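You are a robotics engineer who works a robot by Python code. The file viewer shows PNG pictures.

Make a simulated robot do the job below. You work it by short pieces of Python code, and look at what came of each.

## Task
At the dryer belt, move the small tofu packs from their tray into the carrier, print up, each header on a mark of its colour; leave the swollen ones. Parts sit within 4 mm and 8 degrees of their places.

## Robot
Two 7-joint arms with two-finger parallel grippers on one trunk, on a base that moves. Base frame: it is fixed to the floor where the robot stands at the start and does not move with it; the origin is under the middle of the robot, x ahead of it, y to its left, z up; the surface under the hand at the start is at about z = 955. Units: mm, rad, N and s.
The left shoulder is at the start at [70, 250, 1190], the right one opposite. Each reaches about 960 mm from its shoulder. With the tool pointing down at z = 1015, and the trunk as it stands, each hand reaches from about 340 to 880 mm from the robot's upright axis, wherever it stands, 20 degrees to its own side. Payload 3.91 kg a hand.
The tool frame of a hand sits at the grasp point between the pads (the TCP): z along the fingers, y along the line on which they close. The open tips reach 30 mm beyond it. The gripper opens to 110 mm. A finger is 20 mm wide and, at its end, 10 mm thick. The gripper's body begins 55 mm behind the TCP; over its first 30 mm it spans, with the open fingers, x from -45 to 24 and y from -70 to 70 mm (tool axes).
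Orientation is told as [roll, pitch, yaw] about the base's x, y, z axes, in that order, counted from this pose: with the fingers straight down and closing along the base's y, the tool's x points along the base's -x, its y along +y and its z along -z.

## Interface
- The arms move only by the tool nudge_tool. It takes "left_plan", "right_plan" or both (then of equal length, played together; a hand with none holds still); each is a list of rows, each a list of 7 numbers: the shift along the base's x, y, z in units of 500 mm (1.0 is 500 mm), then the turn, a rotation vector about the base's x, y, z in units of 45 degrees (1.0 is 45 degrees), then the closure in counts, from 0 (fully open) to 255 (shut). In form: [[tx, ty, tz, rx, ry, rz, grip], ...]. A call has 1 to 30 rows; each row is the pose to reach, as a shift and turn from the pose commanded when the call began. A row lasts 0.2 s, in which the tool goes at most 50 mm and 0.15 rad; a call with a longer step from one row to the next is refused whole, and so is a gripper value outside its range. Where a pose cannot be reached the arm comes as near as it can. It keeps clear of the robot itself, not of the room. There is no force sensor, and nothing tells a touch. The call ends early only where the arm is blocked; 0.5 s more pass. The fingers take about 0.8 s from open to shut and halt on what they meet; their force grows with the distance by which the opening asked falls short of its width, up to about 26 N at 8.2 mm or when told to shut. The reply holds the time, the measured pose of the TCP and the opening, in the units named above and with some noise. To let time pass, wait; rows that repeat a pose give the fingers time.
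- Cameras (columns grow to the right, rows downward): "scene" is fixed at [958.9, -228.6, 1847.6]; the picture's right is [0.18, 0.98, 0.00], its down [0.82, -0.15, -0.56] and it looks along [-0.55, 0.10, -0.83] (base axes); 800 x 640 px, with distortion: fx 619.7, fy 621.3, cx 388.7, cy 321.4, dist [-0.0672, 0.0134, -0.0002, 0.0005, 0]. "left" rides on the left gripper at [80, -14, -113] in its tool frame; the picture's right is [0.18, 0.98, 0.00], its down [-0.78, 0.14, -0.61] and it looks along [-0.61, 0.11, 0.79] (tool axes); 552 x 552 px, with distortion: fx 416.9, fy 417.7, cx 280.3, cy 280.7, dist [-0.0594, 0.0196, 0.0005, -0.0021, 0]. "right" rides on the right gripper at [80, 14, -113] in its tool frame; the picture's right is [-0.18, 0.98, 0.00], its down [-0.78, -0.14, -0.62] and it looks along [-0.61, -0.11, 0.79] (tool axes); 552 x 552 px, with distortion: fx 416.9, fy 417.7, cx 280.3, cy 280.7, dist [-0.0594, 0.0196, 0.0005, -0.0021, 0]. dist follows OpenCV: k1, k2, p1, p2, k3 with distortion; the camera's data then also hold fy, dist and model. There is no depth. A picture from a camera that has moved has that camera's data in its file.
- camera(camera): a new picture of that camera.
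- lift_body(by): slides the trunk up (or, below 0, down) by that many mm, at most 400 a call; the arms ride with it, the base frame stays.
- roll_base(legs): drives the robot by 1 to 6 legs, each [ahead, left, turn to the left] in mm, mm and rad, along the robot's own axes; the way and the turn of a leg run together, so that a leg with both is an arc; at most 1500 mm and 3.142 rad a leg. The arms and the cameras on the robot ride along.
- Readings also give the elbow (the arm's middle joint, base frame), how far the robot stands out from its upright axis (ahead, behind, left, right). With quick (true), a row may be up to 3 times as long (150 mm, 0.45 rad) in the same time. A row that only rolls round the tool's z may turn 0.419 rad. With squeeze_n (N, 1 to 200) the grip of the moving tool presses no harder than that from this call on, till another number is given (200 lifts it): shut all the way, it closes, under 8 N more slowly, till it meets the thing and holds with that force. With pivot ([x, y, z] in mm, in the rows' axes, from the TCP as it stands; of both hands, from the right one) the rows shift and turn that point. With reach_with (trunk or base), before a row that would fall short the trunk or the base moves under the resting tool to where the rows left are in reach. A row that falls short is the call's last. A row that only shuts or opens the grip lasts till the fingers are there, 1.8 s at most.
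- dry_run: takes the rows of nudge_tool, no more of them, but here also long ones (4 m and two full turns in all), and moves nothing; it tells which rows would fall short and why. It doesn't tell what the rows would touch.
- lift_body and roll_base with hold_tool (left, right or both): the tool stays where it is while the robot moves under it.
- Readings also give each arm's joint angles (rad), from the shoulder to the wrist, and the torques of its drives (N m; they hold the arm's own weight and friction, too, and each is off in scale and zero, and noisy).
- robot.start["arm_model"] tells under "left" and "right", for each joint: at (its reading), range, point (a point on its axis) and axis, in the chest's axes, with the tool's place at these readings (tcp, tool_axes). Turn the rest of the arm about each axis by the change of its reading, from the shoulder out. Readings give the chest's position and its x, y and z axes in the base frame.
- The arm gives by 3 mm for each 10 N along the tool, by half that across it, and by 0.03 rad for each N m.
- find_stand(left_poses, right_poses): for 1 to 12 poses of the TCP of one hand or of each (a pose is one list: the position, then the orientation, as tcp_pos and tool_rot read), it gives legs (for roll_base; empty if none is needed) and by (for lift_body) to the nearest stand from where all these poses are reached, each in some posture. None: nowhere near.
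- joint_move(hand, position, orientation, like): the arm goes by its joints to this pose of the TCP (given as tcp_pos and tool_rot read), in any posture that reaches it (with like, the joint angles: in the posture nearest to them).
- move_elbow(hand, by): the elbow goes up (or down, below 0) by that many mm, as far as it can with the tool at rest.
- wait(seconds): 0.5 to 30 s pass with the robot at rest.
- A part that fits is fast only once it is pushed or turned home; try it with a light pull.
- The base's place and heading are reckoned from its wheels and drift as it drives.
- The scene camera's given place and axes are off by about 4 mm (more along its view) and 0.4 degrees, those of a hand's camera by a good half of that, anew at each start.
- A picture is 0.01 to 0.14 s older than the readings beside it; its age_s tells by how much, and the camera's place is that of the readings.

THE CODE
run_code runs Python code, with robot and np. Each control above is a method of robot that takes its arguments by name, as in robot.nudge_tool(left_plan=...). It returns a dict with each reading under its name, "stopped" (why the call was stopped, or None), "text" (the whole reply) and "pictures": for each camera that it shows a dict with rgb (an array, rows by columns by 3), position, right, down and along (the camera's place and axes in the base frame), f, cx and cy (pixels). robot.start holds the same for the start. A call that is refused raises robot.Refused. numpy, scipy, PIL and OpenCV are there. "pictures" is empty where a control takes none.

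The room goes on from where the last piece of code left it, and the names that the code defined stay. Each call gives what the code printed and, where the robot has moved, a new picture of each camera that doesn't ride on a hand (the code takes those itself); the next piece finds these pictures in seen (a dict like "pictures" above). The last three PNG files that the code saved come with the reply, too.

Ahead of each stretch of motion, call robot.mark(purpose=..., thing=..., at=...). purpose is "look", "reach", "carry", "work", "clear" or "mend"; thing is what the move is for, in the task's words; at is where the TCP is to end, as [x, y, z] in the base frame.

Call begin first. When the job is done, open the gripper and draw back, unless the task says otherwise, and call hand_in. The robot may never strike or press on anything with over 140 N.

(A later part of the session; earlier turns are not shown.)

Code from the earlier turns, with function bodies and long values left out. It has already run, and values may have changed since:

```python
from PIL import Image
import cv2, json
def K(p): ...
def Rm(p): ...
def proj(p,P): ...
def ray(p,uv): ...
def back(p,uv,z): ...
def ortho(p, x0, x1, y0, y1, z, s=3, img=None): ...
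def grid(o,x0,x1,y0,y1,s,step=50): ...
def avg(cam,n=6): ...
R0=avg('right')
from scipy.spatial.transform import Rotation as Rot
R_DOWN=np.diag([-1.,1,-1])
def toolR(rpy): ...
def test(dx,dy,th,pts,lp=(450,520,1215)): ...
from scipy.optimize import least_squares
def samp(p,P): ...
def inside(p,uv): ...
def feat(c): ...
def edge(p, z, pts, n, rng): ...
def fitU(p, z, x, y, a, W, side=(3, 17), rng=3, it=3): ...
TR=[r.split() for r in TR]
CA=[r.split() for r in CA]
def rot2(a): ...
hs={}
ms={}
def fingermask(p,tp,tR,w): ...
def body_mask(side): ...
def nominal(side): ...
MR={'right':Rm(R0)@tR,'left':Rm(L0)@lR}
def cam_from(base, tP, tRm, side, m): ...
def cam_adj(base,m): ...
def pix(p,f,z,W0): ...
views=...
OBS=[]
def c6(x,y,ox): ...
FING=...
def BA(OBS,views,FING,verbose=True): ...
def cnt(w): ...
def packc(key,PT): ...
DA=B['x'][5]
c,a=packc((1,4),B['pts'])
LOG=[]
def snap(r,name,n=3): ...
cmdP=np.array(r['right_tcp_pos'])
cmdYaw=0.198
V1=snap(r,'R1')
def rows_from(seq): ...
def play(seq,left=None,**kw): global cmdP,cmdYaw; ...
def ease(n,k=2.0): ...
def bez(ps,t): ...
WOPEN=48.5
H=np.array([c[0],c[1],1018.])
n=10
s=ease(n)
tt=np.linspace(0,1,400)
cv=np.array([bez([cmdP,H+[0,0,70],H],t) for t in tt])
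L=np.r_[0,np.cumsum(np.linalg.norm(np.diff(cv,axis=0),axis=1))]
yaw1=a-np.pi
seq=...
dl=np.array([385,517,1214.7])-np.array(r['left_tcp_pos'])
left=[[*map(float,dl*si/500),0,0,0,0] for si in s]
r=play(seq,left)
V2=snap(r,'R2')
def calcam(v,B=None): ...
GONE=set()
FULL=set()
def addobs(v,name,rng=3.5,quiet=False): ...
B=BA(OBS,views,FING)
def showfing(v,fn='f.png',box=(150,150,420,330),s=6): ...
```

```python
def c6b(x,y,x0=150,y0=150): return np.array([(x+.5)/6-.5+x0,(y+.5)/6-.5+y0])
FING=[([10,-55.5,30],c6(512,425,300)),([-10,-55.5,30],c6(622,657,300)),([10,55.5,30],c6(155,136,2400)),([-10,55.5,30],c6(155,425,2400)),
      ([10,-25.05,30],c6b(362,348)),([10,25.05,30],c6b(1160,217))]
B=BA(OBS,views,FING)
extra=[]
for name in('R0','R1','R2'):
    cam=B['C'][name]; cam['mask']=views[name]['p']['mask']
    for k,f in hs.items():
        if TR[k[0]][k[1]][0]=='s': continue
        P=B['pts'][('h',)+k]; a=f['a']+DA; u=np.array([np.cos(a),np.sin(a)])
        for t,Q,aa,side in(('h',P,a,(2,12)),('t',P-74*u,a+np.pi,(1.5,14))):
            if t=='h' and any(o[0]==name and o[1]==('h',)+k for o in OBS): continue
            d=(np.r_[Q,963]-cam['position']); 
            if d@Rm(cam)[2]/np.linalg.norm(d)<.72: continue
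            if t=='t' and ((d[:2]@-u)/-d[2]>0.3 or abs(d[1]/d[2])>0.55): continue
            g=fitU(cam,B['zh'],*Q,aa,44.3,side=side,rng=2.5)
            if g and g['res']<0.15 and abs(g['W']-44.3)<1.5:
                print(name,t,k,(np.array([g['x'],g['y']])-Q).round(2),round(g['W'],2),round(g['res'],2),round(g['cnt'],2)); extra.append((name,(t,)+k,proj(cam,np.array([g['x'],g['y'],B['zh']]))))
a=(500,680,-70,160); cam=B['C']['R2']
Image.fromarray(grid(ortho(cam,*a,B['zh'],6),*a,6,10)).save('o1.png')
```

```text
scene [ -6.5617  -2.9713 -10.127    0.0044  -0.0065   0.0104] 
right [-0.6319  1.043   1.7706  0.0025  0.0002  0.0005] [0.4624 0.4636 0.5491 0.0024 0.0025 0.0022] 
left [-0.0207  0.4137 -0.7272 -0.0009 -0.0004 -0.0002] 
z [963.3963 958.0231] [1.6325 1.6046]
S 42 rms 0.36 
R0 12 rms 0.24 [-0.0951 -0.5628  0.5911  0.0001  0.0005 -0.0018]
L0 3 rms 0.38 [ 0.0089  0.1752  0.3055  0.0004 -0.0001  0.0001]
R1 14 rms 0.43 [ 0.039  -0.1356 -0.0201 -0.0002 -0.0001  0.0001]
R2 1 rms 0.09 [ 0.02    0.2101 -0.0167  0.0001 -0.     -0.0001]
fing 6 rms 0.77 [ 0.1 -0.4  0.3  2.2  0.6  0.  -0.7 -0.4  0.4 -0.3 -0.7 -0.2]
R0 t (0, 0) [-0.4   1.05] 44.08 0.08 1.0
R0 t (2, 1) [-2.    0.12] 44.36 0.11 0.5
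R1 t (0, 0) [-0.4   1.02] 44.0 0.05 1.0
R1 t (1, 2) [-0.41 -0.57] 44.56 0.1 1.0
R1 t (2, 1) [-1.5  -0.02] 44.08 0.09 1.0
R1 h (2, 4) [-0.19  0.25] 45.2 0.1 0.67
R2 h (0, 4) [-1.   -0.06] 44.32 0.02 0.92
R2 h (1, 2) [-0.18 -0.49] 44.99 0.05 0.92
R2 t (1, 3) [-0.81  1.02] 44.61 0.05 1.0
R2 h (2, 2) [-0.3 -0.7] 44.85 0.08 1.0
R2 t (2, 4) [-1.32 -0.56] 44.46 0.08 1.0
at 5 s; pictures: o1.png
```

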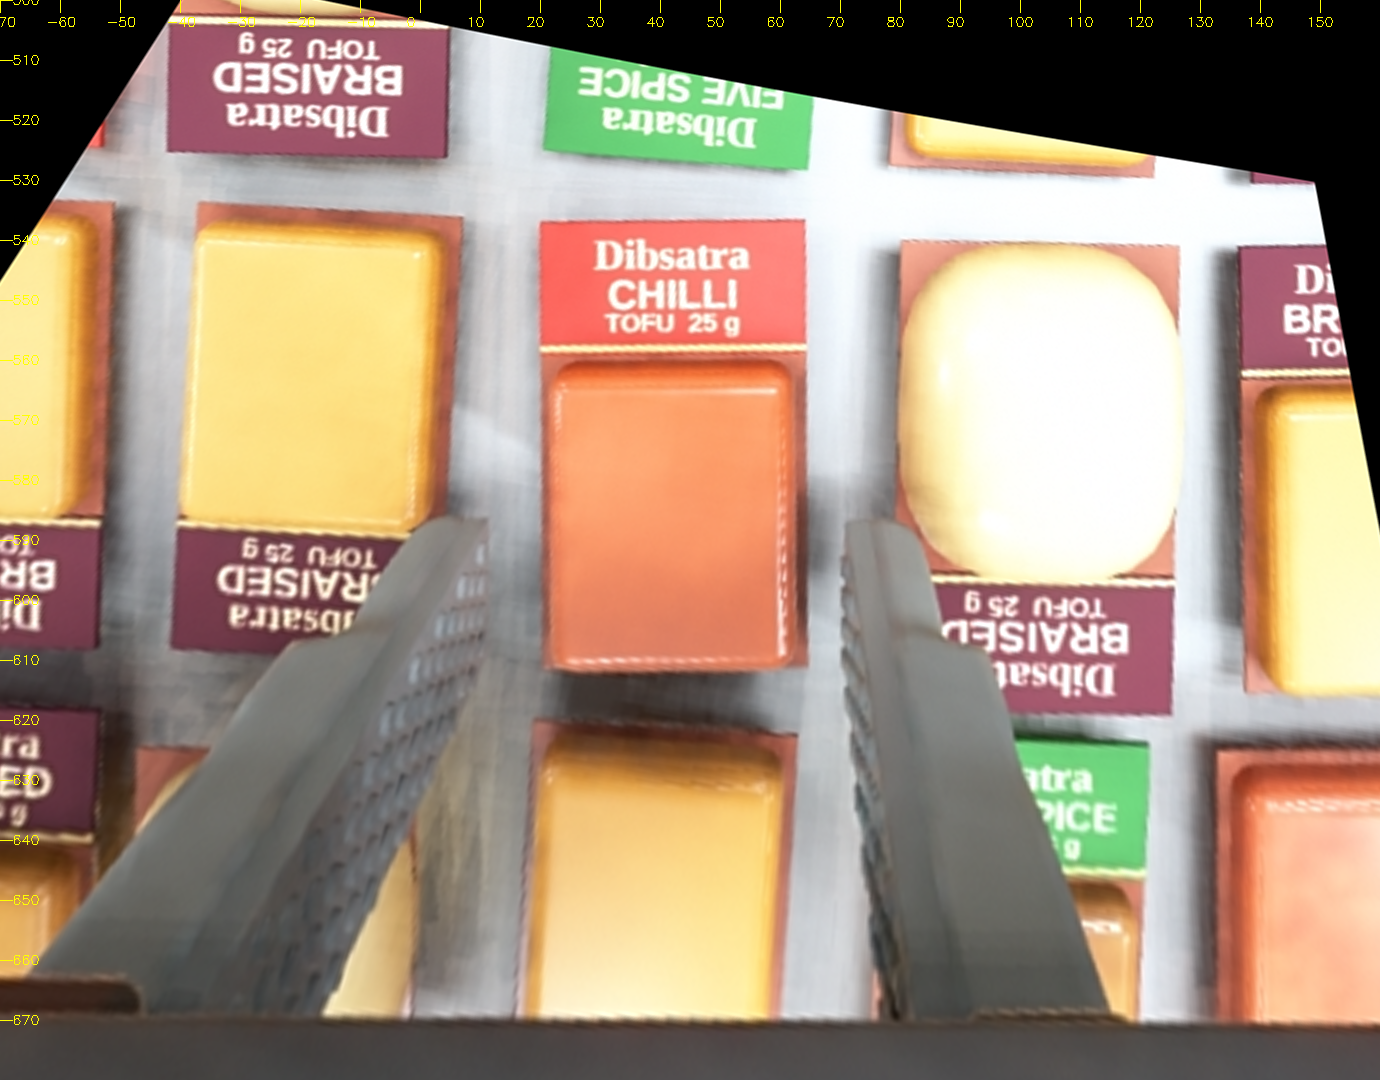

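```python
OBS+=[e for e in extra if e[1][0]=='h']
B=BA(OBS,views,FING)
def fitpack(cam,z,x,y,a,L=74.5,W=44.3,rng=3,ends=None,show=False):
    # (x,y): centre of the outline, a: direction to the header
    for k in range(4):
        u=np.array([np.cos(a),np.sin(a)]); v=np.array([-u[1],u[0]]); c=np.array([x,y]); A=[];b=[];cn=[]
        for sg in(1,-1):
            e=c+sg*L/2*u; d3=np.r_[e,z]-cam['position']
            use=sg==1 or (d3[:2]@(sg*u))/-d3[2]<0.35
            s=np.linspace(-W/2+4,W/2-4,19); d,st,ok=edge(cam,z,e+s[:,None]*v,sg*u,rng); ok&=(st>5)&use
            if ok.mean()<.4: ok[:]=False
            A+=[[sg,0,-sg*si,0,.5] for si in s[ok]]; b+=list(d[ok]); cn.append(ok.sum())
        for sg in(1,-1):
            s=np.linspace(-L/2+3,L/2-2,34); pts=c+s[:,None]*u+sg*W/2*v
            d,st,ok=edge(cam,z,pts,sg*v,rng); ok&=st>5
            d3=np.r_[c+sg*W/2*v,z]-cam['position']
            if (d3[:2]@(sg*v))/-d3[2]>0.3: ok&=s>L/2-19
            A+=[[0,sg,sg*si,.5,0] for si in s[ok]]; b+=list(d[ok]); cn.append(ok.sum())
        if cn[0]+cn[1]<6 or min(cn[2:])<4: return None
        A=np.array(A+[[0,0,0,0,.5]]);b=np.array(b+[0])
        q=least_squares(lambda q:A@q-b,np.zeros(5),loss='soft_l1',f_scale=0.1).x
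        x,y=c+q[0]*u+q[1]*v; a+=q[2]; rng=max(rng*.6,1.2)
    return dict(x=x,y=y,a=a,W=W+q[3],L=L+q[4],res=np.median(np.abs(A@q-b)),n=cn)
def prior(key):
    a=hs[key]['a']+DA; return B['pts'][('h',)+key]-37.25*np.array([np.cos(a),np.sin(a)]),a
def fmt(f): return f and {k:(round(float(v),3) if k!='n' else list(map(int,v))) for k,v in f.items()}
cam=B['C']['R2']; cam['mask']=V2['p']['mask']
for k in((1,4),(1,3),(2,4)):
    c,a=prior(k); print(k,c,a,fmt(fitpack(cam,B['zh'],*c,a)))
print(V2['P'],V2['cmd'])
```

```text
scene [ -8.8658  -2.1416 -10.6328   0.0043  -0.0077   0.0111] 
right [-0.6536  0.8826  1.7448  0.002   0.0004 -0.0004] [0.4309 0.3794 0.5434 0.0019 0.0023 0.0021] 
left [ 0.3836  0.2969 -0.6578 -0.0008  0.     -0.0004] 
z [964.2733 958.8513] [0.9997 1.0913]
S 42 rms 0.43 
R0 12 rms 0.23 [-0.0736 -0.358   0.6677  0.0002  0.0005 -0.0018]
L0 3 rms 0.41 [-0.1625  0.1257  0.2771  0.0004  0.      0.0002]
R1 15 rms 0.38 [-0.0756 -0.0514  0.0762 -0.0002 -0.0001  0.0002]
R2 4 rms 0.26 [ 0.1624  0.098  -0.1176  0.0001 -0.     -0.    ]
fing 6 rms 0.75 [ 0.1 -0.5  0.2  2.2  0.7  0.1 -0.7 -0.3  0.4 -0.4 -0.6 -0.2]
(1, 4) [573.7776  41.725 ] 3.1353869138503576 {'x': 573.845, 'y': 42.239, 'a': 3.149, 'W': 44.005, 'L': 74.5, 'res': 0.05, 'n': [19, 0, 34, 34]}
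(1, 3) [571.6212 -17.4586] -0.0399029295952417 {'x': 571.985, 'y': -16.935, 'a': -0.057, 'W': 44.352, 'L': 74.5, 'res': 0.02, 'n': [0, 19, 21, 9]}
(2, 4) [658.2023  38.8345] -0.07045468974780564 {'x': 657.972, 'y': 39.595, 'a': -0.049, 'W': 42.644, 'L': 74.5, 'res': 0.128, 'n': [0, 18, 15, 11]}
[ 583.8652   43.5513 1019.5968] [ 585.089    43.8133 1018.    ]
at 5 s; pictures: none, as the robot has not moved
```

```python
GO=9.0
c,a=prior((1,4)); f=fitpack(cam,B['zh'],*c,a)
u=np.array([np.cos(f['a']),np.sin(f['a'])]); G=np.r_[np.array([f['x'],f['y']])-GO*u,990.]
Pact=V2['P']+B['x'][21+6*3:24+6*3]; off=Pact-cmdP; print(G,off)
T=G-off; yw=f['a']-np.pi-0.001
seq=[([*T[:2],1012],yw,cnt(WOPEN)),([*T[:2],1000],yw,cnt(WOPEN)),([*T[:2],T[2]+3],yw,cnt(WOPEN)),(T,yw,cnt(WOPEN)),(T,yw,255)]
r=play(seq,squeeze_n=8); V3=snap(r,'R3'); print(r['time_s'],r['right_joint torques'])
showfing(V3,box=(130,120,440,350),s=5)
```

```text
[582.8448  42.3091 990.    ] [-1.0614 -0.1639  1.4792]
R3 cmd [583.9  42.5 988.5] 0.007 | tcp-cmd [-1.   0.9  0.7] [-0.      0.005  -0.0028] | cam-cmd [-1.7  0.1  1.4] [-0.0026  0.0063 -0.0029] w 41.7 stopped None
7.0 [25.55, 0.12, 11.71, 1.04, 0.16, 0.04, -0.22]
at 7 s; pictures: scene, f.png
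```

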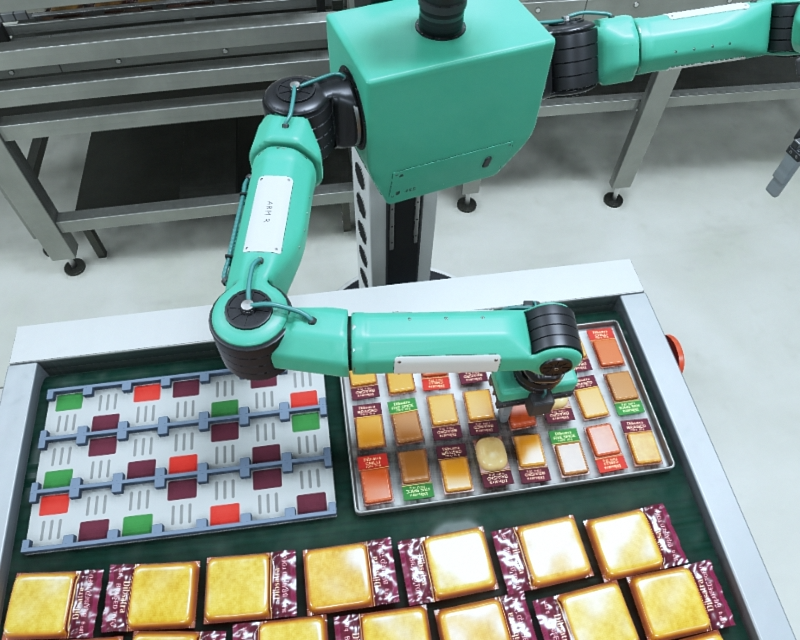

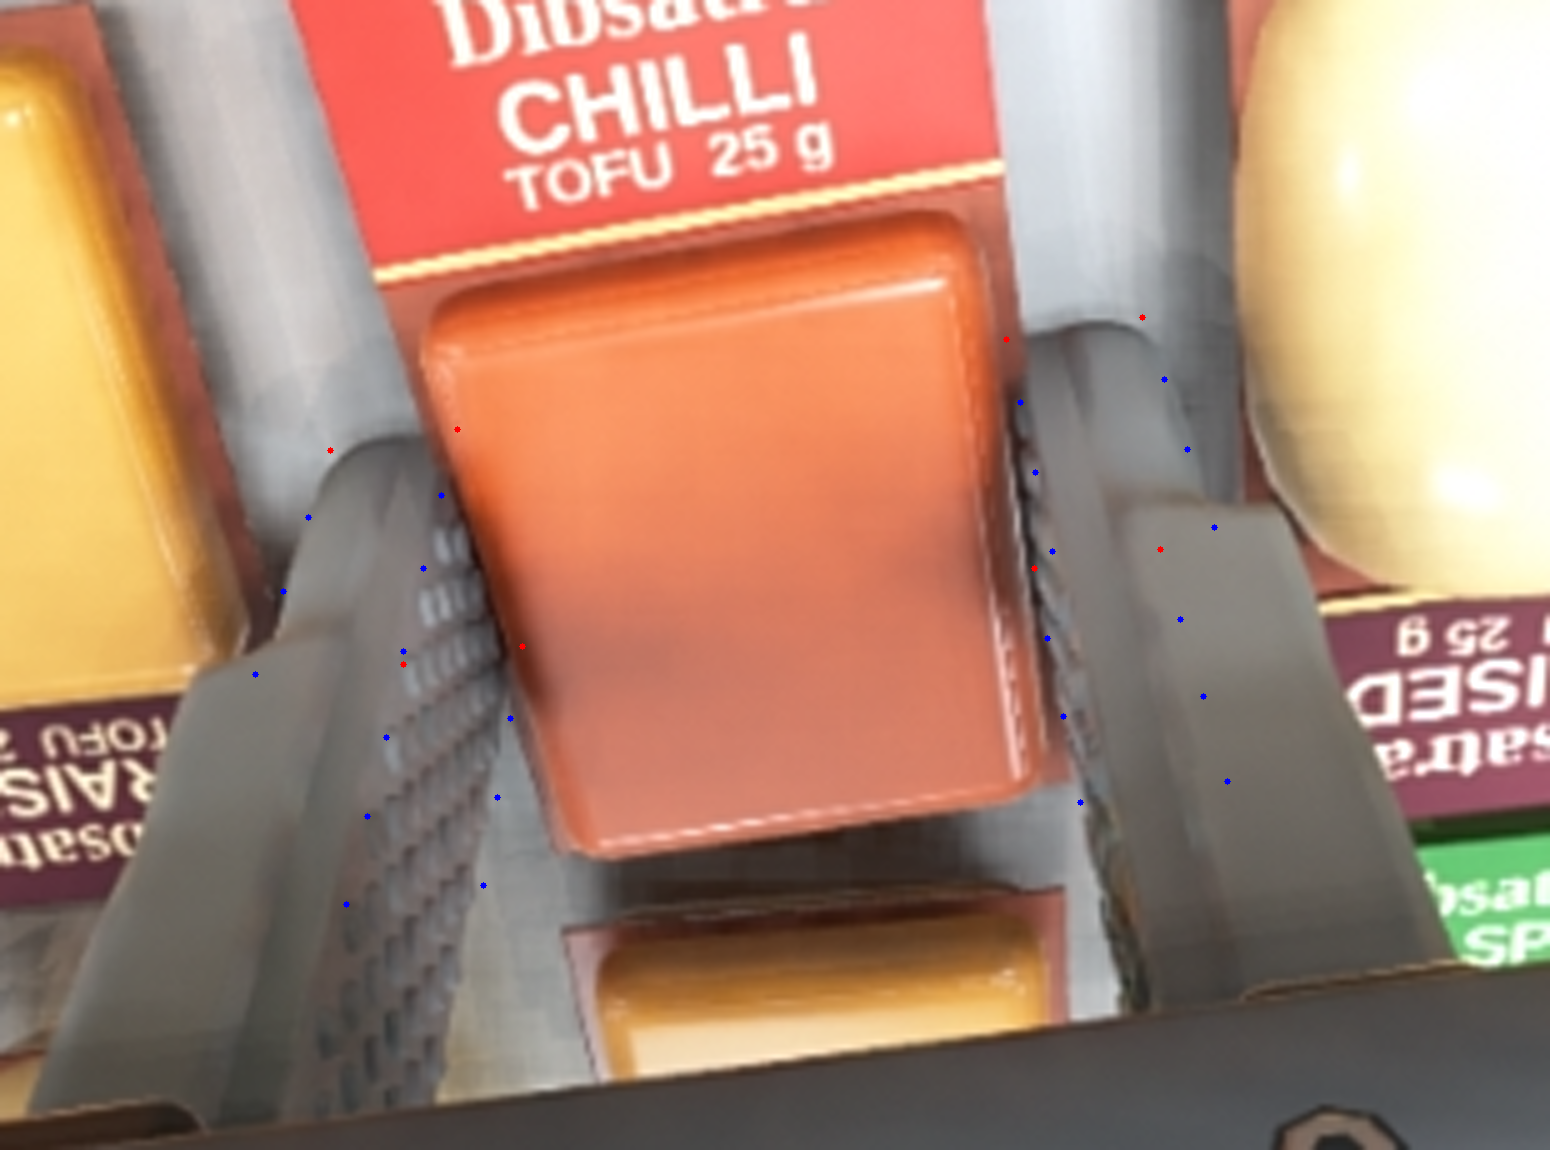

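```python
def fitgrid():
    ks=[k for k in B['pts'] if k[0]=='m']
    def mod(q,r,c,sg):
        th=q[2]; u=np.array([np.cos(th),np.sin(th)]); v=np.array([-u[1],u[0]]); return q[:2]+u*(q[3]*r+sg*q[5])+v*q[4]*c
    f=lambda q:np.concatenate([mod(q,k[1],k[2],1 if CA[k[1]][k[2]][1]=='F' else -1)-B['pts'][k] for k in ks])
    r=least_squares(f,[465,-655,-.04,85,63,8.5]); q=r.x; print('grid',q,'rms',np.sqrt(np.mean(r.fun**2)).round(2))
    return q,{(r_,c_):mod(q,r_,c_,0) for r_ in range(3) for c_ in range(7)}
GQ,POCK=fitgrid()
def wrap(a): return (a+np.pi)%(2*np.pi)-np.pi
def inhand(v,sg,z=-25.5):
    # level frame riding with the tool: origin TCP, axes as base at yaw 0; sg=+1 header towards +x of it
    cam=cam_from(v['p'],np.zeros(3),R_DOWN,'right',B['mount'])
    m=np.zeros((552,552),np.uint8)
    for sy in(-1,1):
        pts=np.array([[x,sy*y,zz] for x in(-11,11) for y in(21.5,33) for zz in(-25,40)])
        cv2.fillConvexPoly(m,cv2.convexHull(proj(cam,pts).astype(np.int32)),1)
    cam['mask']=(m>0)|body_mask('right')
    return fitpack(cam,z,sg*GO,0,0 if sg>0 else np.pi,W=44,rng=2.5)
ih=inhand(V3,-1); print(fmt(ih))
def arc(P0,P1,zc,n=None,vmax=46,up=18,dn=0):
    # up out of the gap, a rounded way over, ending at P1
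    P0=np.array(P0,float);P1=np.array(P1,float)
    A=P0+[0,0,up]; d=P1-A; d[2]=0; D=np.linalg.norm(d); e=d/D; k=min(60,D/3)
    tt=np.linspace(0,1,60); c1=[bez([A,[*A[:2],zc],[*(A+e*k)[:2],zc]],t) for t in tt]
    c2=[bez([[*(P1-e*k)[:2],zc],[*P1[:2],zc],P1],t) for t in tt]
    cv=np.array([P0]+c1+c2); L=np.r_[0,np.cumsum(np.linalg.norm(np.diff(cv,axis=0),axis=1))]
    def prof(n):
        i=np.arange(n); w=np.minimum(1,np.minimum(np.interp(i,[0,1,2,3],[.25,.45,.75,1]),np.interp(i[::-1],[0,1,2,3],[.2,.5,.8,1]))); return w/w.sum()
    m=4
    while prof(m).max()*L[-1]>vmax: m+=1
    s=np.cumsum(prof(max(m,n or 0)))
    pts=np.array([[np.interp(si*L[-1],L,cv[:,j]) for j in range(3)] for si in s])
    return pts,np.clip((pts-P0)@e/D,0,1)
ZC=1036; ZH=1014
def place_target(pk,ih,yaw_hint):
    th=GQ[2]+(0 if CA[pk[0]][pk[1]][1]=='F' else np.pi)
    yaw=yaw_hint+wrap(th-ih['a']-yaw_hint)
    return POCK[pk]-rot2(yaw)@np.array([ih['x'],ih['y']]),yaw
pk=(1,3); T,yw=place_target(pk,ih,-np.pi); print(T,yw)
pts,fr=arc(cmdP,[*(T-off[:2]),ZH],ZC+6,n=26)
n=len(pts); w=np.r_[0,0,.5,np.ones(n-5),.7,.25]; ys=cmdYaw+(yw-cmdYaw)*np.cumsum(w)/w.sum(); print(np.abs(np.diff(ys)).max())
seq=[(p_,y_,255) for p_,y_ in zip(pts,ys)]
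print(robot.dry_run(right_plan=[[float(v) for v in q] for q in rows_from(seq)])['text'], pts[:5].round())
```

```text
grid [ 467.2352 -653.7376   -0.0332   82.9073   61.8878    8.2046] rms 0.17
{'x': -8.868, 'y': -0.205, 'a': 3.145, 'W': 44.02, 'L': 74.5, 'res': 0.009, 'n': [19, 0, 19, 16]}
[ 547.3897 -470.8127] -3.177753829987215
0.14185173543222152
every row is in reach [[ 584.   42.  995.]
 [ 584.   42. 1006.]
 [ 584.   38. 1023.]
 [ 582.   18. 1037.]
 [ 581.   -6. 1042.]]
at 7 s; pictures: scene
```

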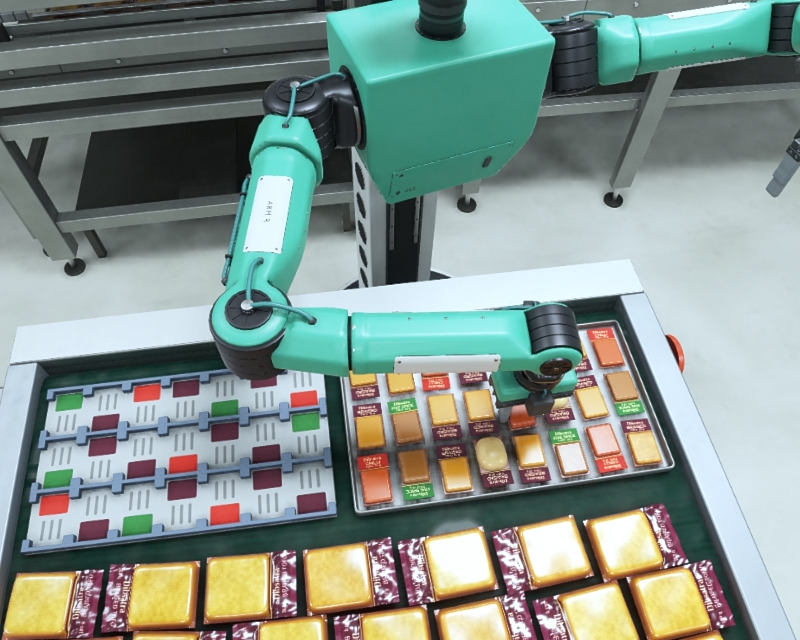

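```python
robot.mark(purpose='carry',thing='small tofu pack (chilli)',at=[float(T[0]),float(T[1]),991])
r=play(seq); GONE.add((1,4)); V4=snap(r,'R4'); print(r['right_joint angles'],r['time_s'])
ih2=inhand(V4,-1); print(fmt(ih2))
def heldmask(v,sg):
    cam=cam_from(v['p'],np.zeros(3),R_DOWN,'right',B['mount']); m=np.zeros((552,552),np.uint8)
    pts=np.array([[sg*GO+x,y,z] for x in(-40,40) for y in(-24,24) for z in(-32,-19)])
    cv2.fillConvexPoly(m,cv2.convexHull(proj(cam,pts).astype(np.int32)),1); v['p']['mask']=v['p']['mask']|(m>0)
heldmask(V4,-1)
addobs(V4,'R4')
Image.fromarray(V4['p']['rgb'][:360]).resize((1656,1080),Image.LANCZOS).save('r.png')
```

```text
R4 cmd [ 548.5 -470.6 1014. ] -3.178 | tcp-cmd [ 0.3 -0.7  0.6] [-0.002   0.0001  0.0026] | cam-cmd [-0.2 -1.5  1.3] [-0.0019 -0.0009  0.0031] w 41.7 stopped None
[1.534, 1.593, -1.497, 1.868, -1.56, 1.606, 0.506] 13.3
{'x': -8.821, 'y': -0.131, 'a': 3.145, 'W': 43.917, 'L': 74.5, 'res': 0.059, 'n': [17, 0, 20, 16]}
R4 ('m', 1, 2) [-0.55 -0.6 ] da 0.006 W 41.8 0.0
at 13 s; pictures: scene, r.png
```

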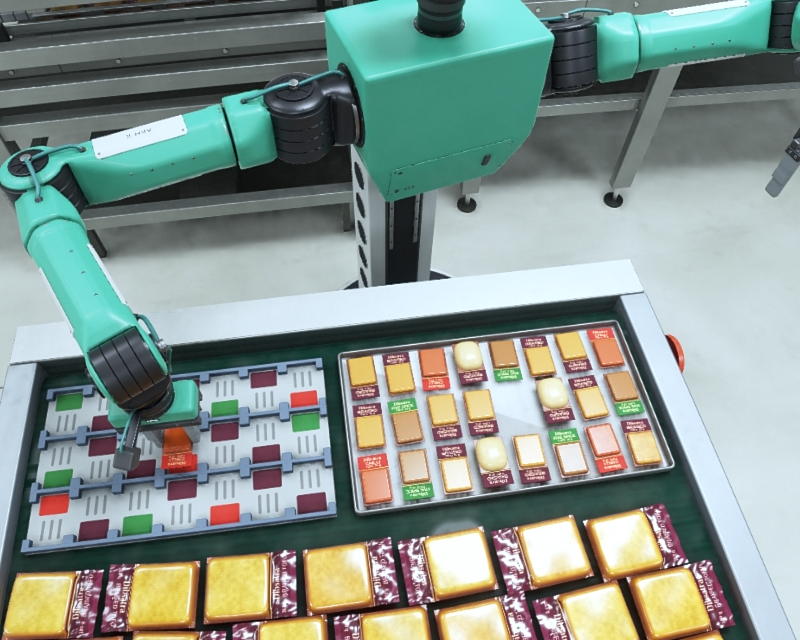

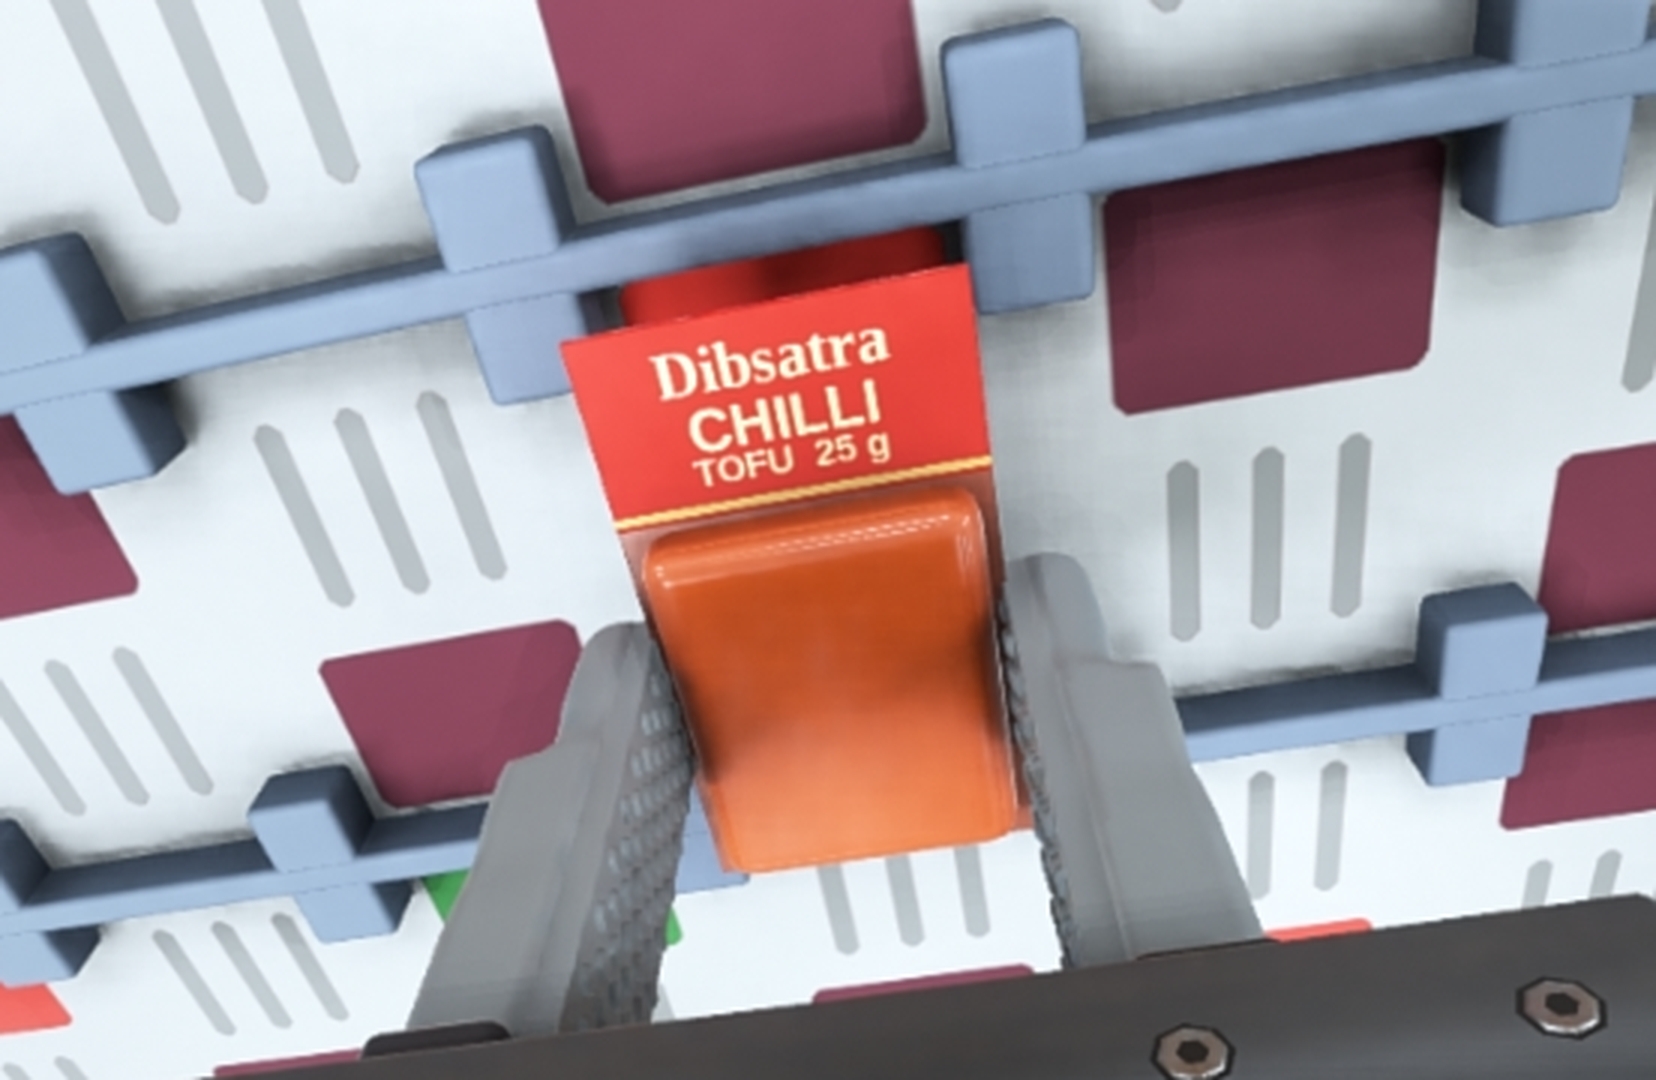

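```python
B=BA(OBS,views,FING); GQ,POCK=fitgrid()
def ortho_c(cam,ctr,th,z,hx=90,hy=120,s=6):
    xs=-hx+np.arange(2*hx*s)/s; ys=-hy+np.arange(2*hy*s)/s; X,Y=np.meshgrid(xs,ys,indexing='ij')
    P=np.stack([X,Y],-1)@rot2(th).T+ctr; P3=np.concatenate([P,np.full(X.shape+(1,),z)],-1)
    uv=proj(cam,P3).astype(np.float32); bad=((P3-cam['position'])@Rm(cam)[2])/np.linalg.norm(P3-cam['position'],axis=-1)<.6; uv[bad]=-9
    return cv2.remap(cam['rgb'],uv[...,0],uv[...,1],cv2.INTER_CUBIC)
cam=B['C']['R4']; print(cam['position'],POCK[1,3])
for fn,z in(('o1.png',B['zm']),('o2.png',B['zm']+9)):
    o=ortho_c(cam,POCK[1,3],GQ[2],z)
    for i in range(-2,2): cv2.line(o,(int((120+(i+.5)*GQ[4])*6),0),(int((120+(i+.5)*GQ[4])*6),1080),(255,255,0),1)
    for i in(-.5,.5): cv2.line(o,(0,int((90+i*GQ[3])*6)),(1440,int((90+i*GQ[3])*6)),(255,255,0),1)
    Image.fromarray(o).save(fn)
```

```text
scene [ -9.0507  -2.077  -10.0011   0.0037  -0.008    0.0106] 
right [-0.6618  0.9424  1.6734  0.0021  0.0008  0.0001] [0.4315 0.367  0.5171 0.0019 0.0022 0.0018] 
left [ 0.3081  0.2515 -0.6559 -0.0008 -0.0001 -0.    ] 
z [964.1734 958.7978] [0.8205 0.9309]
S 42 rms 0.44 
R0 12 rms 0.23 [-0.2342 -0.4211  0.7897  0.0001  0.0005 -0.0019]
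L0 3 rms 0.42 [-0.1306  0.1066  0.2763  0.0004 -0.     -0.    ]
R1 15 rms 0.38 [-0.1543 -0.0865  0.1539 -0.0002 -0.      0.0001]
R2 4 rms 0.27 [ 0.1775  0.0576 -0.1556  0.0001 -0.     -0.    ]
R4 1 rms 0.06 [ 0.0769  0.0831 -0.0518  0.     -0.      0.    ]
fing 6 rms 0.77 [ 0.2 -0.4  0.3  2.2  0.6  0.1 -0.7 -0.4  0.5 -0.3 -0.6 -0.2]
grid [ 466.6674 -654.264    -0.034    82.9594   61.9489    8.2094] rms 0.16
[ 627.3292 -489.0189 1126.291 ] [ 555.8942 -471.3438]
at 13 s; pictures: o1.png, o2.png
```

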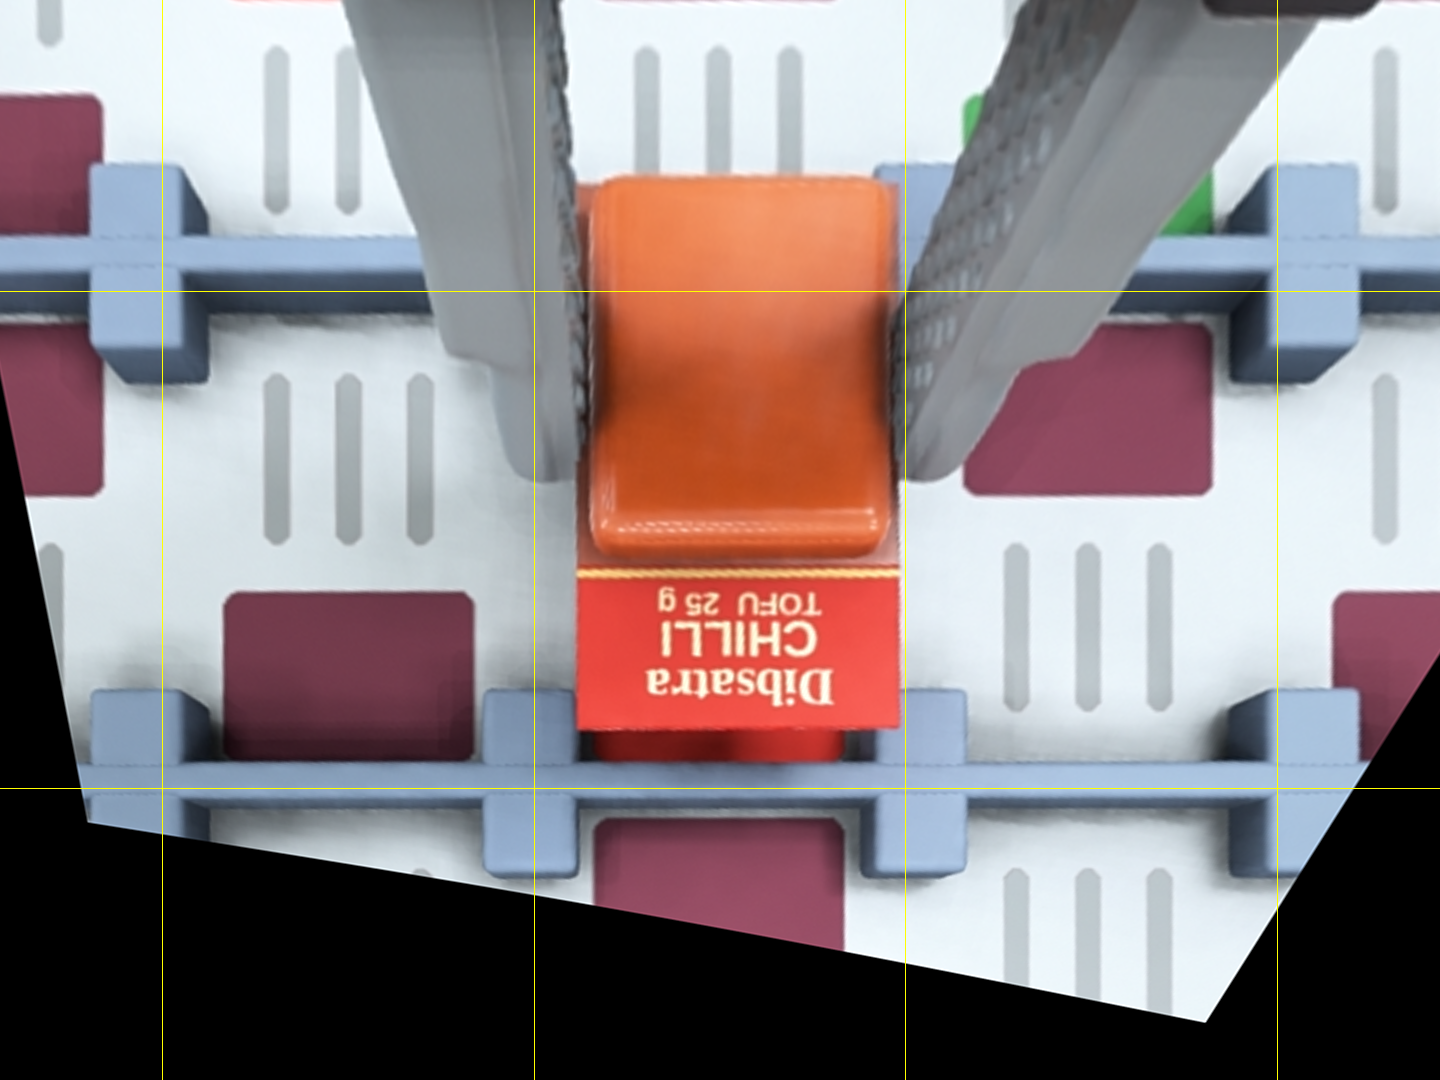

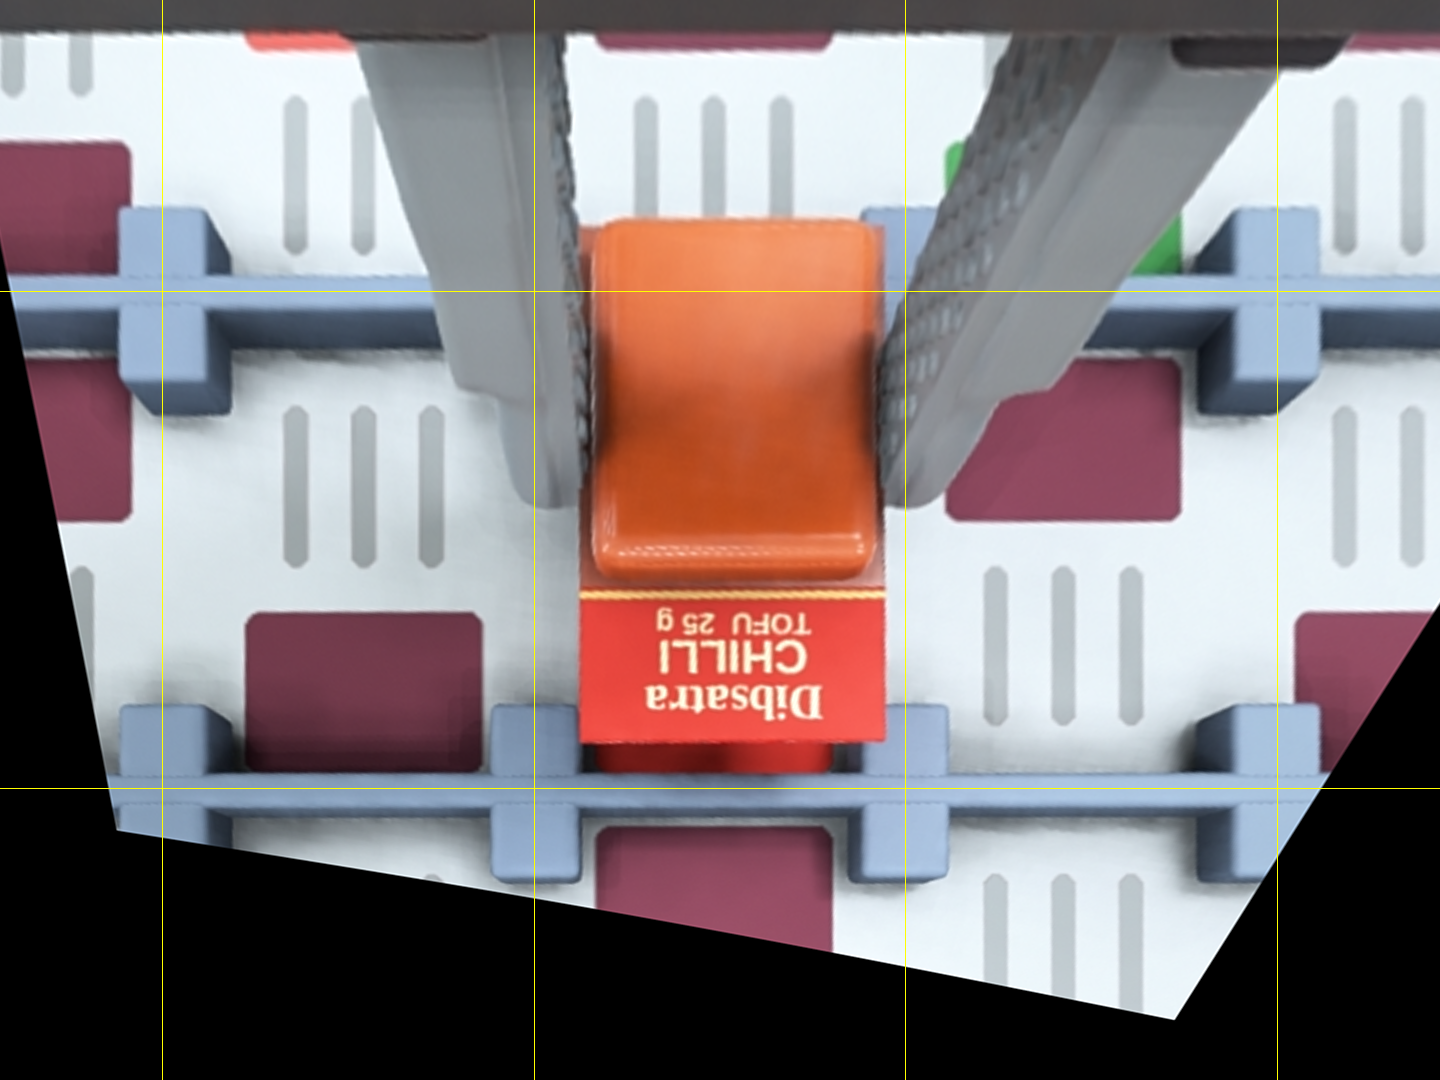

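```python
def feat_blue(c): return c[...,2]-c[...,0]-0.3*c.mean(-1)
def edge2(p,z,pts,n,rng,ff):
    global feat
    f0=feat; feat=ff
    try: return edge(p,z,pts,n,rng)
    finally: feat=f0
def fitlugs(cam,pk,rng=2.5):
    z=B['zm']+9; th=GQ[2]; u=np.array([np.cos(th),np.sin(th)]); v=np.array([-u[1],u[0]]); sh=np.zeros(2)
    for it in range(3):
        ex=[];ey=[]
        for i in(pk[0]-.5,pk[0]+.5):
            for j in np.arange(pk[1]-1.5,pk[1]+2):
                if j<-.6 or j>6.6: continue
                c=GQ[:2]+u*GQ[3]*i+v*GQ[4]*j+sh[0]*u+sh[1]*v; dc=c-cam['position'][:2]
                for sx in(1,-1):
                    if (i<0 and sx<0) or (i>2 and sx>0): continue
                    if (dc+sx*14.5*u)@u*sx>3 and 0<j<6:
                        s=np.linspace(-5,5,8); d,st,ok=edge2(cam,z,c+sx*14.5*u+s[:,None]*v,sx*u,rng,feat_blue); ok&=st>5; ex+=list(sx*d[ok])
                    if dc@u*sx>3 and j<6 and j<pk[1]+1:
                        s=np.linspace(14,48,8); d,st,ok=edge2(cam,z,c+sx*2.5*u+s[:,None]*v,sx*u,rng,feat_blue); ok&=st>5; ex+=list(sx*d[ok])
                    for sy in(1,-1):
                        if (j<0 and sy<0) or (j>6 and sy>0): continue
                        if (dc+sy*7.1*v)@v*sy>-3:
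                            s=sx*np.linspace(5,12.5,8); d,st,ok=edge2(cam,z,c+sy*7.1*v+s[:,None]*u,sy*v,rng,feat_blue); ok&=st>5; ey+=list(sy*d[ok])
        if len(ex)<6 or len(ey)<6: return None
        sh+=[np.median(ex),np.median(ey)]; rng=1.5
    mad=lambda e:round(float(np.median(np.abs(e-np.median(e)))),2)
    return dict(c=POCK[pk]+sh[0]*u+sh[1]*v,sh=sh.round(2),n=(len(ex),len(ey)),mad=(mad(ex),mad(ey)))
def yawof(R): M=R@R_DOWN; return np.arctan2(M[1,0],M[0,0])
ZP=990.5
def place_seq(v,pk,sg):
    heldmask(v,sg); cam=calcam(v); ih=inhand(v,sg); lg=fitlugs(cam,pk)
    print('  inhand',fmt(ih),'\n  lugs',lg)
    assert ih and lg and abs(ih['W']-44)<.7 and np.abs(lg['sh']).max()<2.3
    th=GQ[2]+(0 if CA[pk[0]][pk[1]][1]=='F' else np.pi); ya=yawof(v['R'])
    dy=wrap(th-ih['a']-ya); assert abs(dy)<.08
    T=lg['c']-rot2(ya+dy)@np.array([ih['x'],ih['y']]); d=T-v['P'][:2]
    print('  shift',d.round(2),round(dy,4)); assert np.abs(d).max()<5
    xy=cmdP[:2]+d; z=ZP-ZOFF; yw=cmdYaw+dy*0.7
    return [([*xy,cmdP[2]-7],yw,255),([*xy,z+7],yw,255),([*xy,z+2],yw,255),([*xy,z],yw,255),([*xy,z],yw,cnt(WOPEN))]
ZOFF=1.0
seq=place_seq(V4,(1,3),-1)
r=play(seq); FULL.add((1,3)); V5=snap(r,'R5'); print(r['time_s'])
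cam=calcam(V5); 
f=fitpack(cam,B['zh']+1,*POCK[1,3],GQ[2]); lg=fitlugs(cam,(1,3)); print(fmt(f),lg)
Image.fromarray(V5['p']['rgb'][:360]).resize((1656,1080),Image.LANCZOS).save('r.png')
```

```text
inhand {'x': -8.863, 'y': -0.149, 'a': 3.145, 'W': 43.938, 'L': 74.5, 'res': 0.066, 'n': [17, 0, 20, 16]} 
  lugs {'c': array([ 555.9873, -471.5471]), 'sh': array([ 0.1, -0.2]), 'n': (59, 67), 'mad': (0.1, 0.4)}
  shift [-1.38  0.37] -0.0037
R5 cmd [ 547.1 -470.3  989.5] -3.18 | tcp-cmd [-0.8  0.7  1.7] [-0.0029  0.0021 -0.0049] | cam-cmd [-1.4 -0.4  2.5] [-0.0015  0.0041 -0.002 ] w 48.5 stopped None
14.5
{'x': 555.812, 'y': -470.676, 'a': -0.03, 'W': 44.269, 'L': 74.5, 'res': 0.075, 'n': [19, 0, 17, 15]} {'c': array([ 554.8414, -471.408 ]), 'sh': array([-1.05, -0.1 ]), 'n': (48, 39), 'mad': (0.4, 0.7)}
at 15 s; pictures: scene, r.png
```

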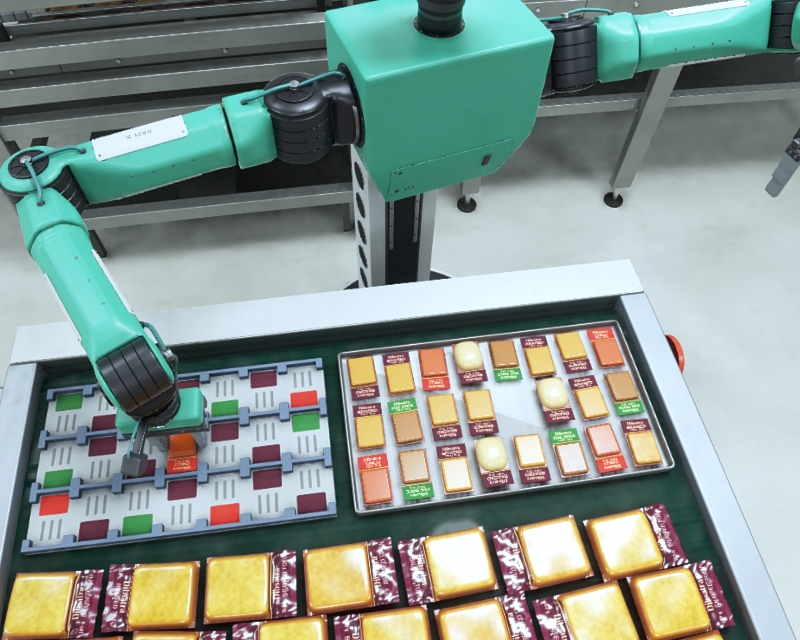

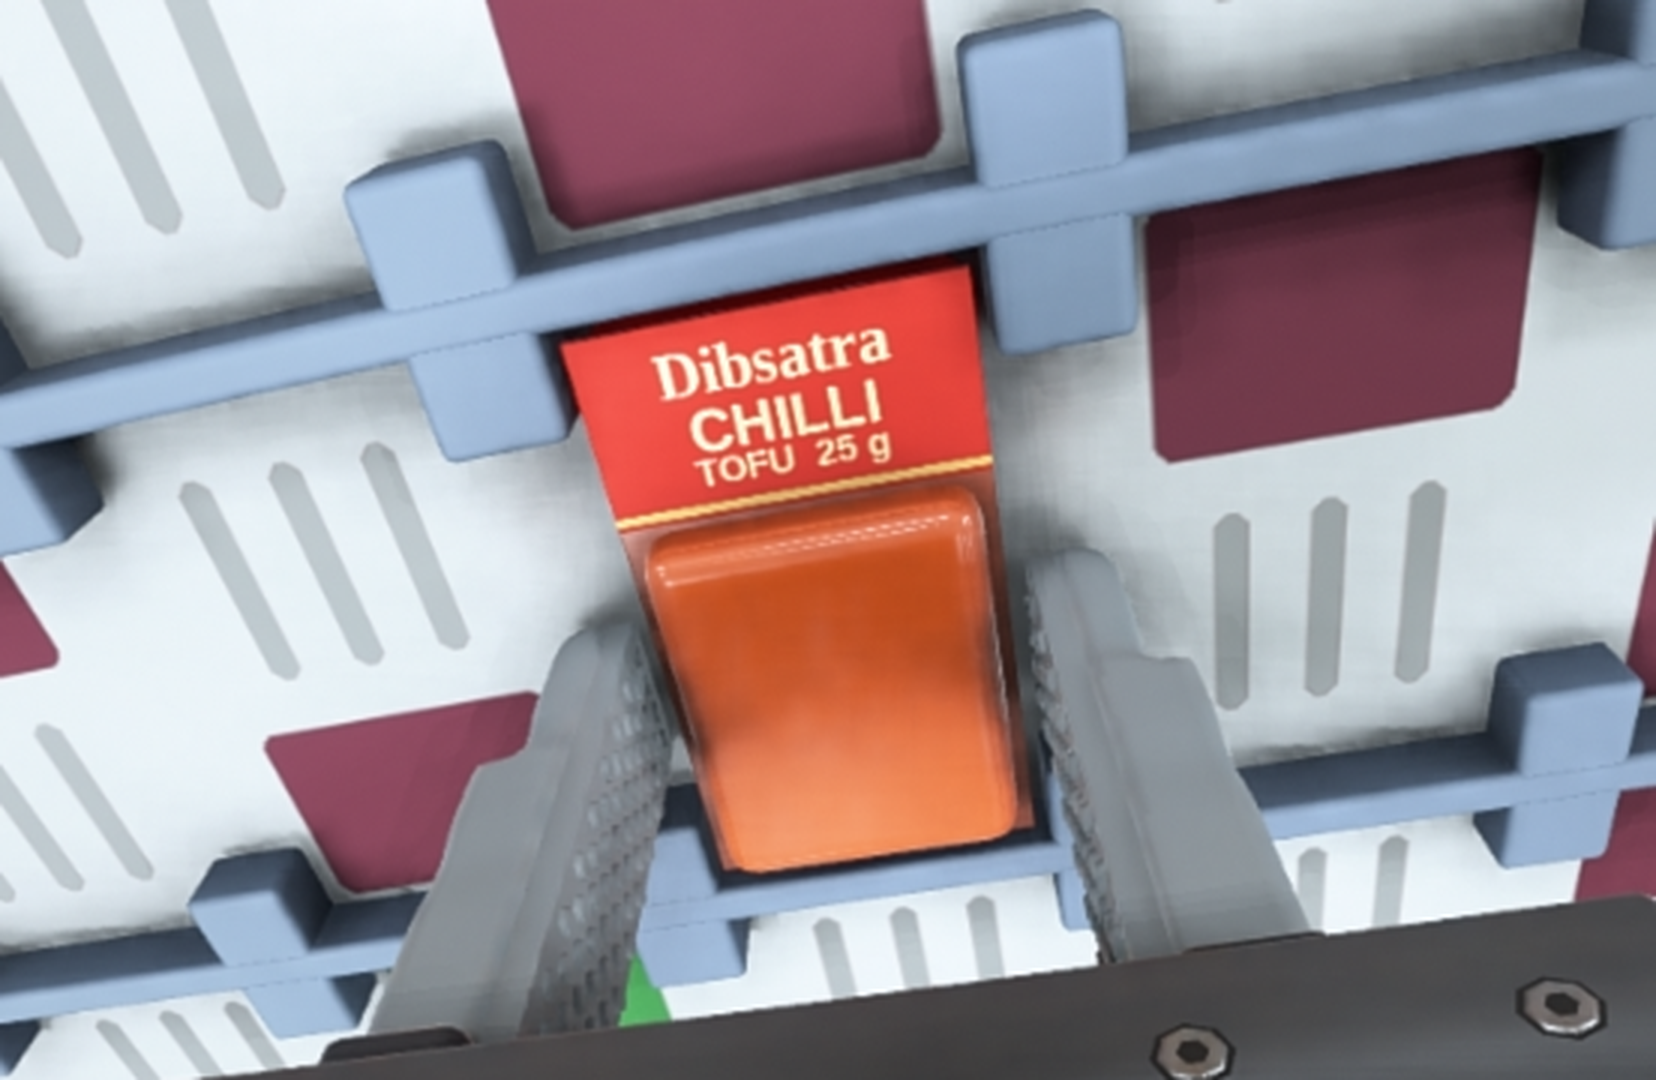

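```python
fitpack.__defaults__=(74.0,44.1,3,None,False)
def prior(key):
    a=hs[key]['a']+DA; return B['pts'][('h',)+key]-37*np.array([np.cos(a),np.sin(a)]),a
NAME={'b':'braised','r':'chilli','g':'five spice'}
def nm(key): return 'small tofu pack (%s)'%NAME[TR[key[0]][key[1]][0]]
def sgn(key): return -1 if TR[key[0]][key[1]][1]=='F' else 1
OFF=np.array([-0.8,0.0,1.3]); ZG=988.5; ZPC=990.0
def grip_pose(key,c,a):
    u=np.array([np.cos(a),np.sin(a)]); return c-GO*u, -np.pi+wrap(a-(0 if sgn(key)<0 else np.pi))
def reach_seq(key,P0,y0,wop=None):
    c,a=prior(key); G,yw=grip_pose(key,c,a)
    pts,fr=arc(P0,[*(G-OFF[:2]),ZH],ZC-4)
    return [(p_,y0+(yw-y0)*f_,cnt(wop or WOPEN)) for p_,f_ in zip(pts,fr)],G
def measure(v,key):
    cam=calcam(v); c,a=prior(key); f=fitpack(cam,B['zh'],*c,a,rng=2.5)
    print('  pack',key,fmt(f),'vs prior',f and (np.array([f['x'],f['y']])-c).round(2))
    assert f and abs(f['W']-44.1)<.9 and f['res']<.2 and np.hypot(f['x']-c[0],f['y']-c[1])<3.5
    return f
def pick_seq(v,key):
    f=measure(v,key); G,yw=grip_pose(key,np.array([f['x'],f['y']]),f['a'])
    d=G-v['P'][:2]; dy=wrap(yw-yawof(v['R'])); print('  shift',d.round(2),round(dy,4)); assert np.abs(d).max()<5 and abs(dy)<.06
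    xy=cmdP[:2]+d; yw=cmdYaw+dy*.8; g=cnt(WOPEN)
    return [([*xy,cmdP[2]-7],yw,g),([*xy,ZG+8],yw,g),([*xy,ZG+2],yw,g),([*xy,ZG],yw,g),([*xy,ZG],yw,255)],G
def carry_seq(key,pk,P0,y0):
    sg=sgn(key); T,yw=place_target(pk,dict(x=sg*GO,y=0,a=0 if sg>0 else np.pi),-np.pi); assert abs(yw+np.pi)<.2
    pts,fr=arc(P0,[*(T-OFF[:2]),ZH],ZC)
    return [(p_,y0+(yw-y0)*f_,255) for p_,f_ in zip(pts,fr)],T
key=(1,3)
seq,G=reach_seq(key,cmdP,cmdYaw); print(len(seq))
robot.mark(purpose='reach',thing=nm(key),at=[float(G[0]),float(G[1]),990])
r=play(seq); V=snap(r,'P13')
seq,G=pick_seq(V,key); addobs(V,'P13')
Image.fromarray(V['p']['rgb'][:360]).resize((1104,720),Image.LANCZOS).save('r.png')
```

```text
14
P13 cmd [ 563.7  -17.2 1014. ] -3.181 | tcp-cmd [-1.9  0.3  0.7] [-0.0029  0.0021 -0.0037] | cam-cmd [-1.1 -2.   1.7] [-0.0027  0.0025 -0.0007] w 48.5 stopped None
  pack (1, 3) {'x': 570.851, 'y': -18.076, 'a': -0.059, 'W': 44.016, 'L': 74.0, 'res': 0.057, 'n': [19, 0, 34, 34]} vs prior [-1.02 -0.49]
  shift [-0.31  0.54] -0.0172
P13 ('h', 1, 2) [-1.25 -0.96] da 0.007 W 44.38 0.01
P13 ('h', 1, 3) [-1.03 -1.19] da -0.018 W 44.09 0.05
at 18 s; pictures: scene, r.png
```

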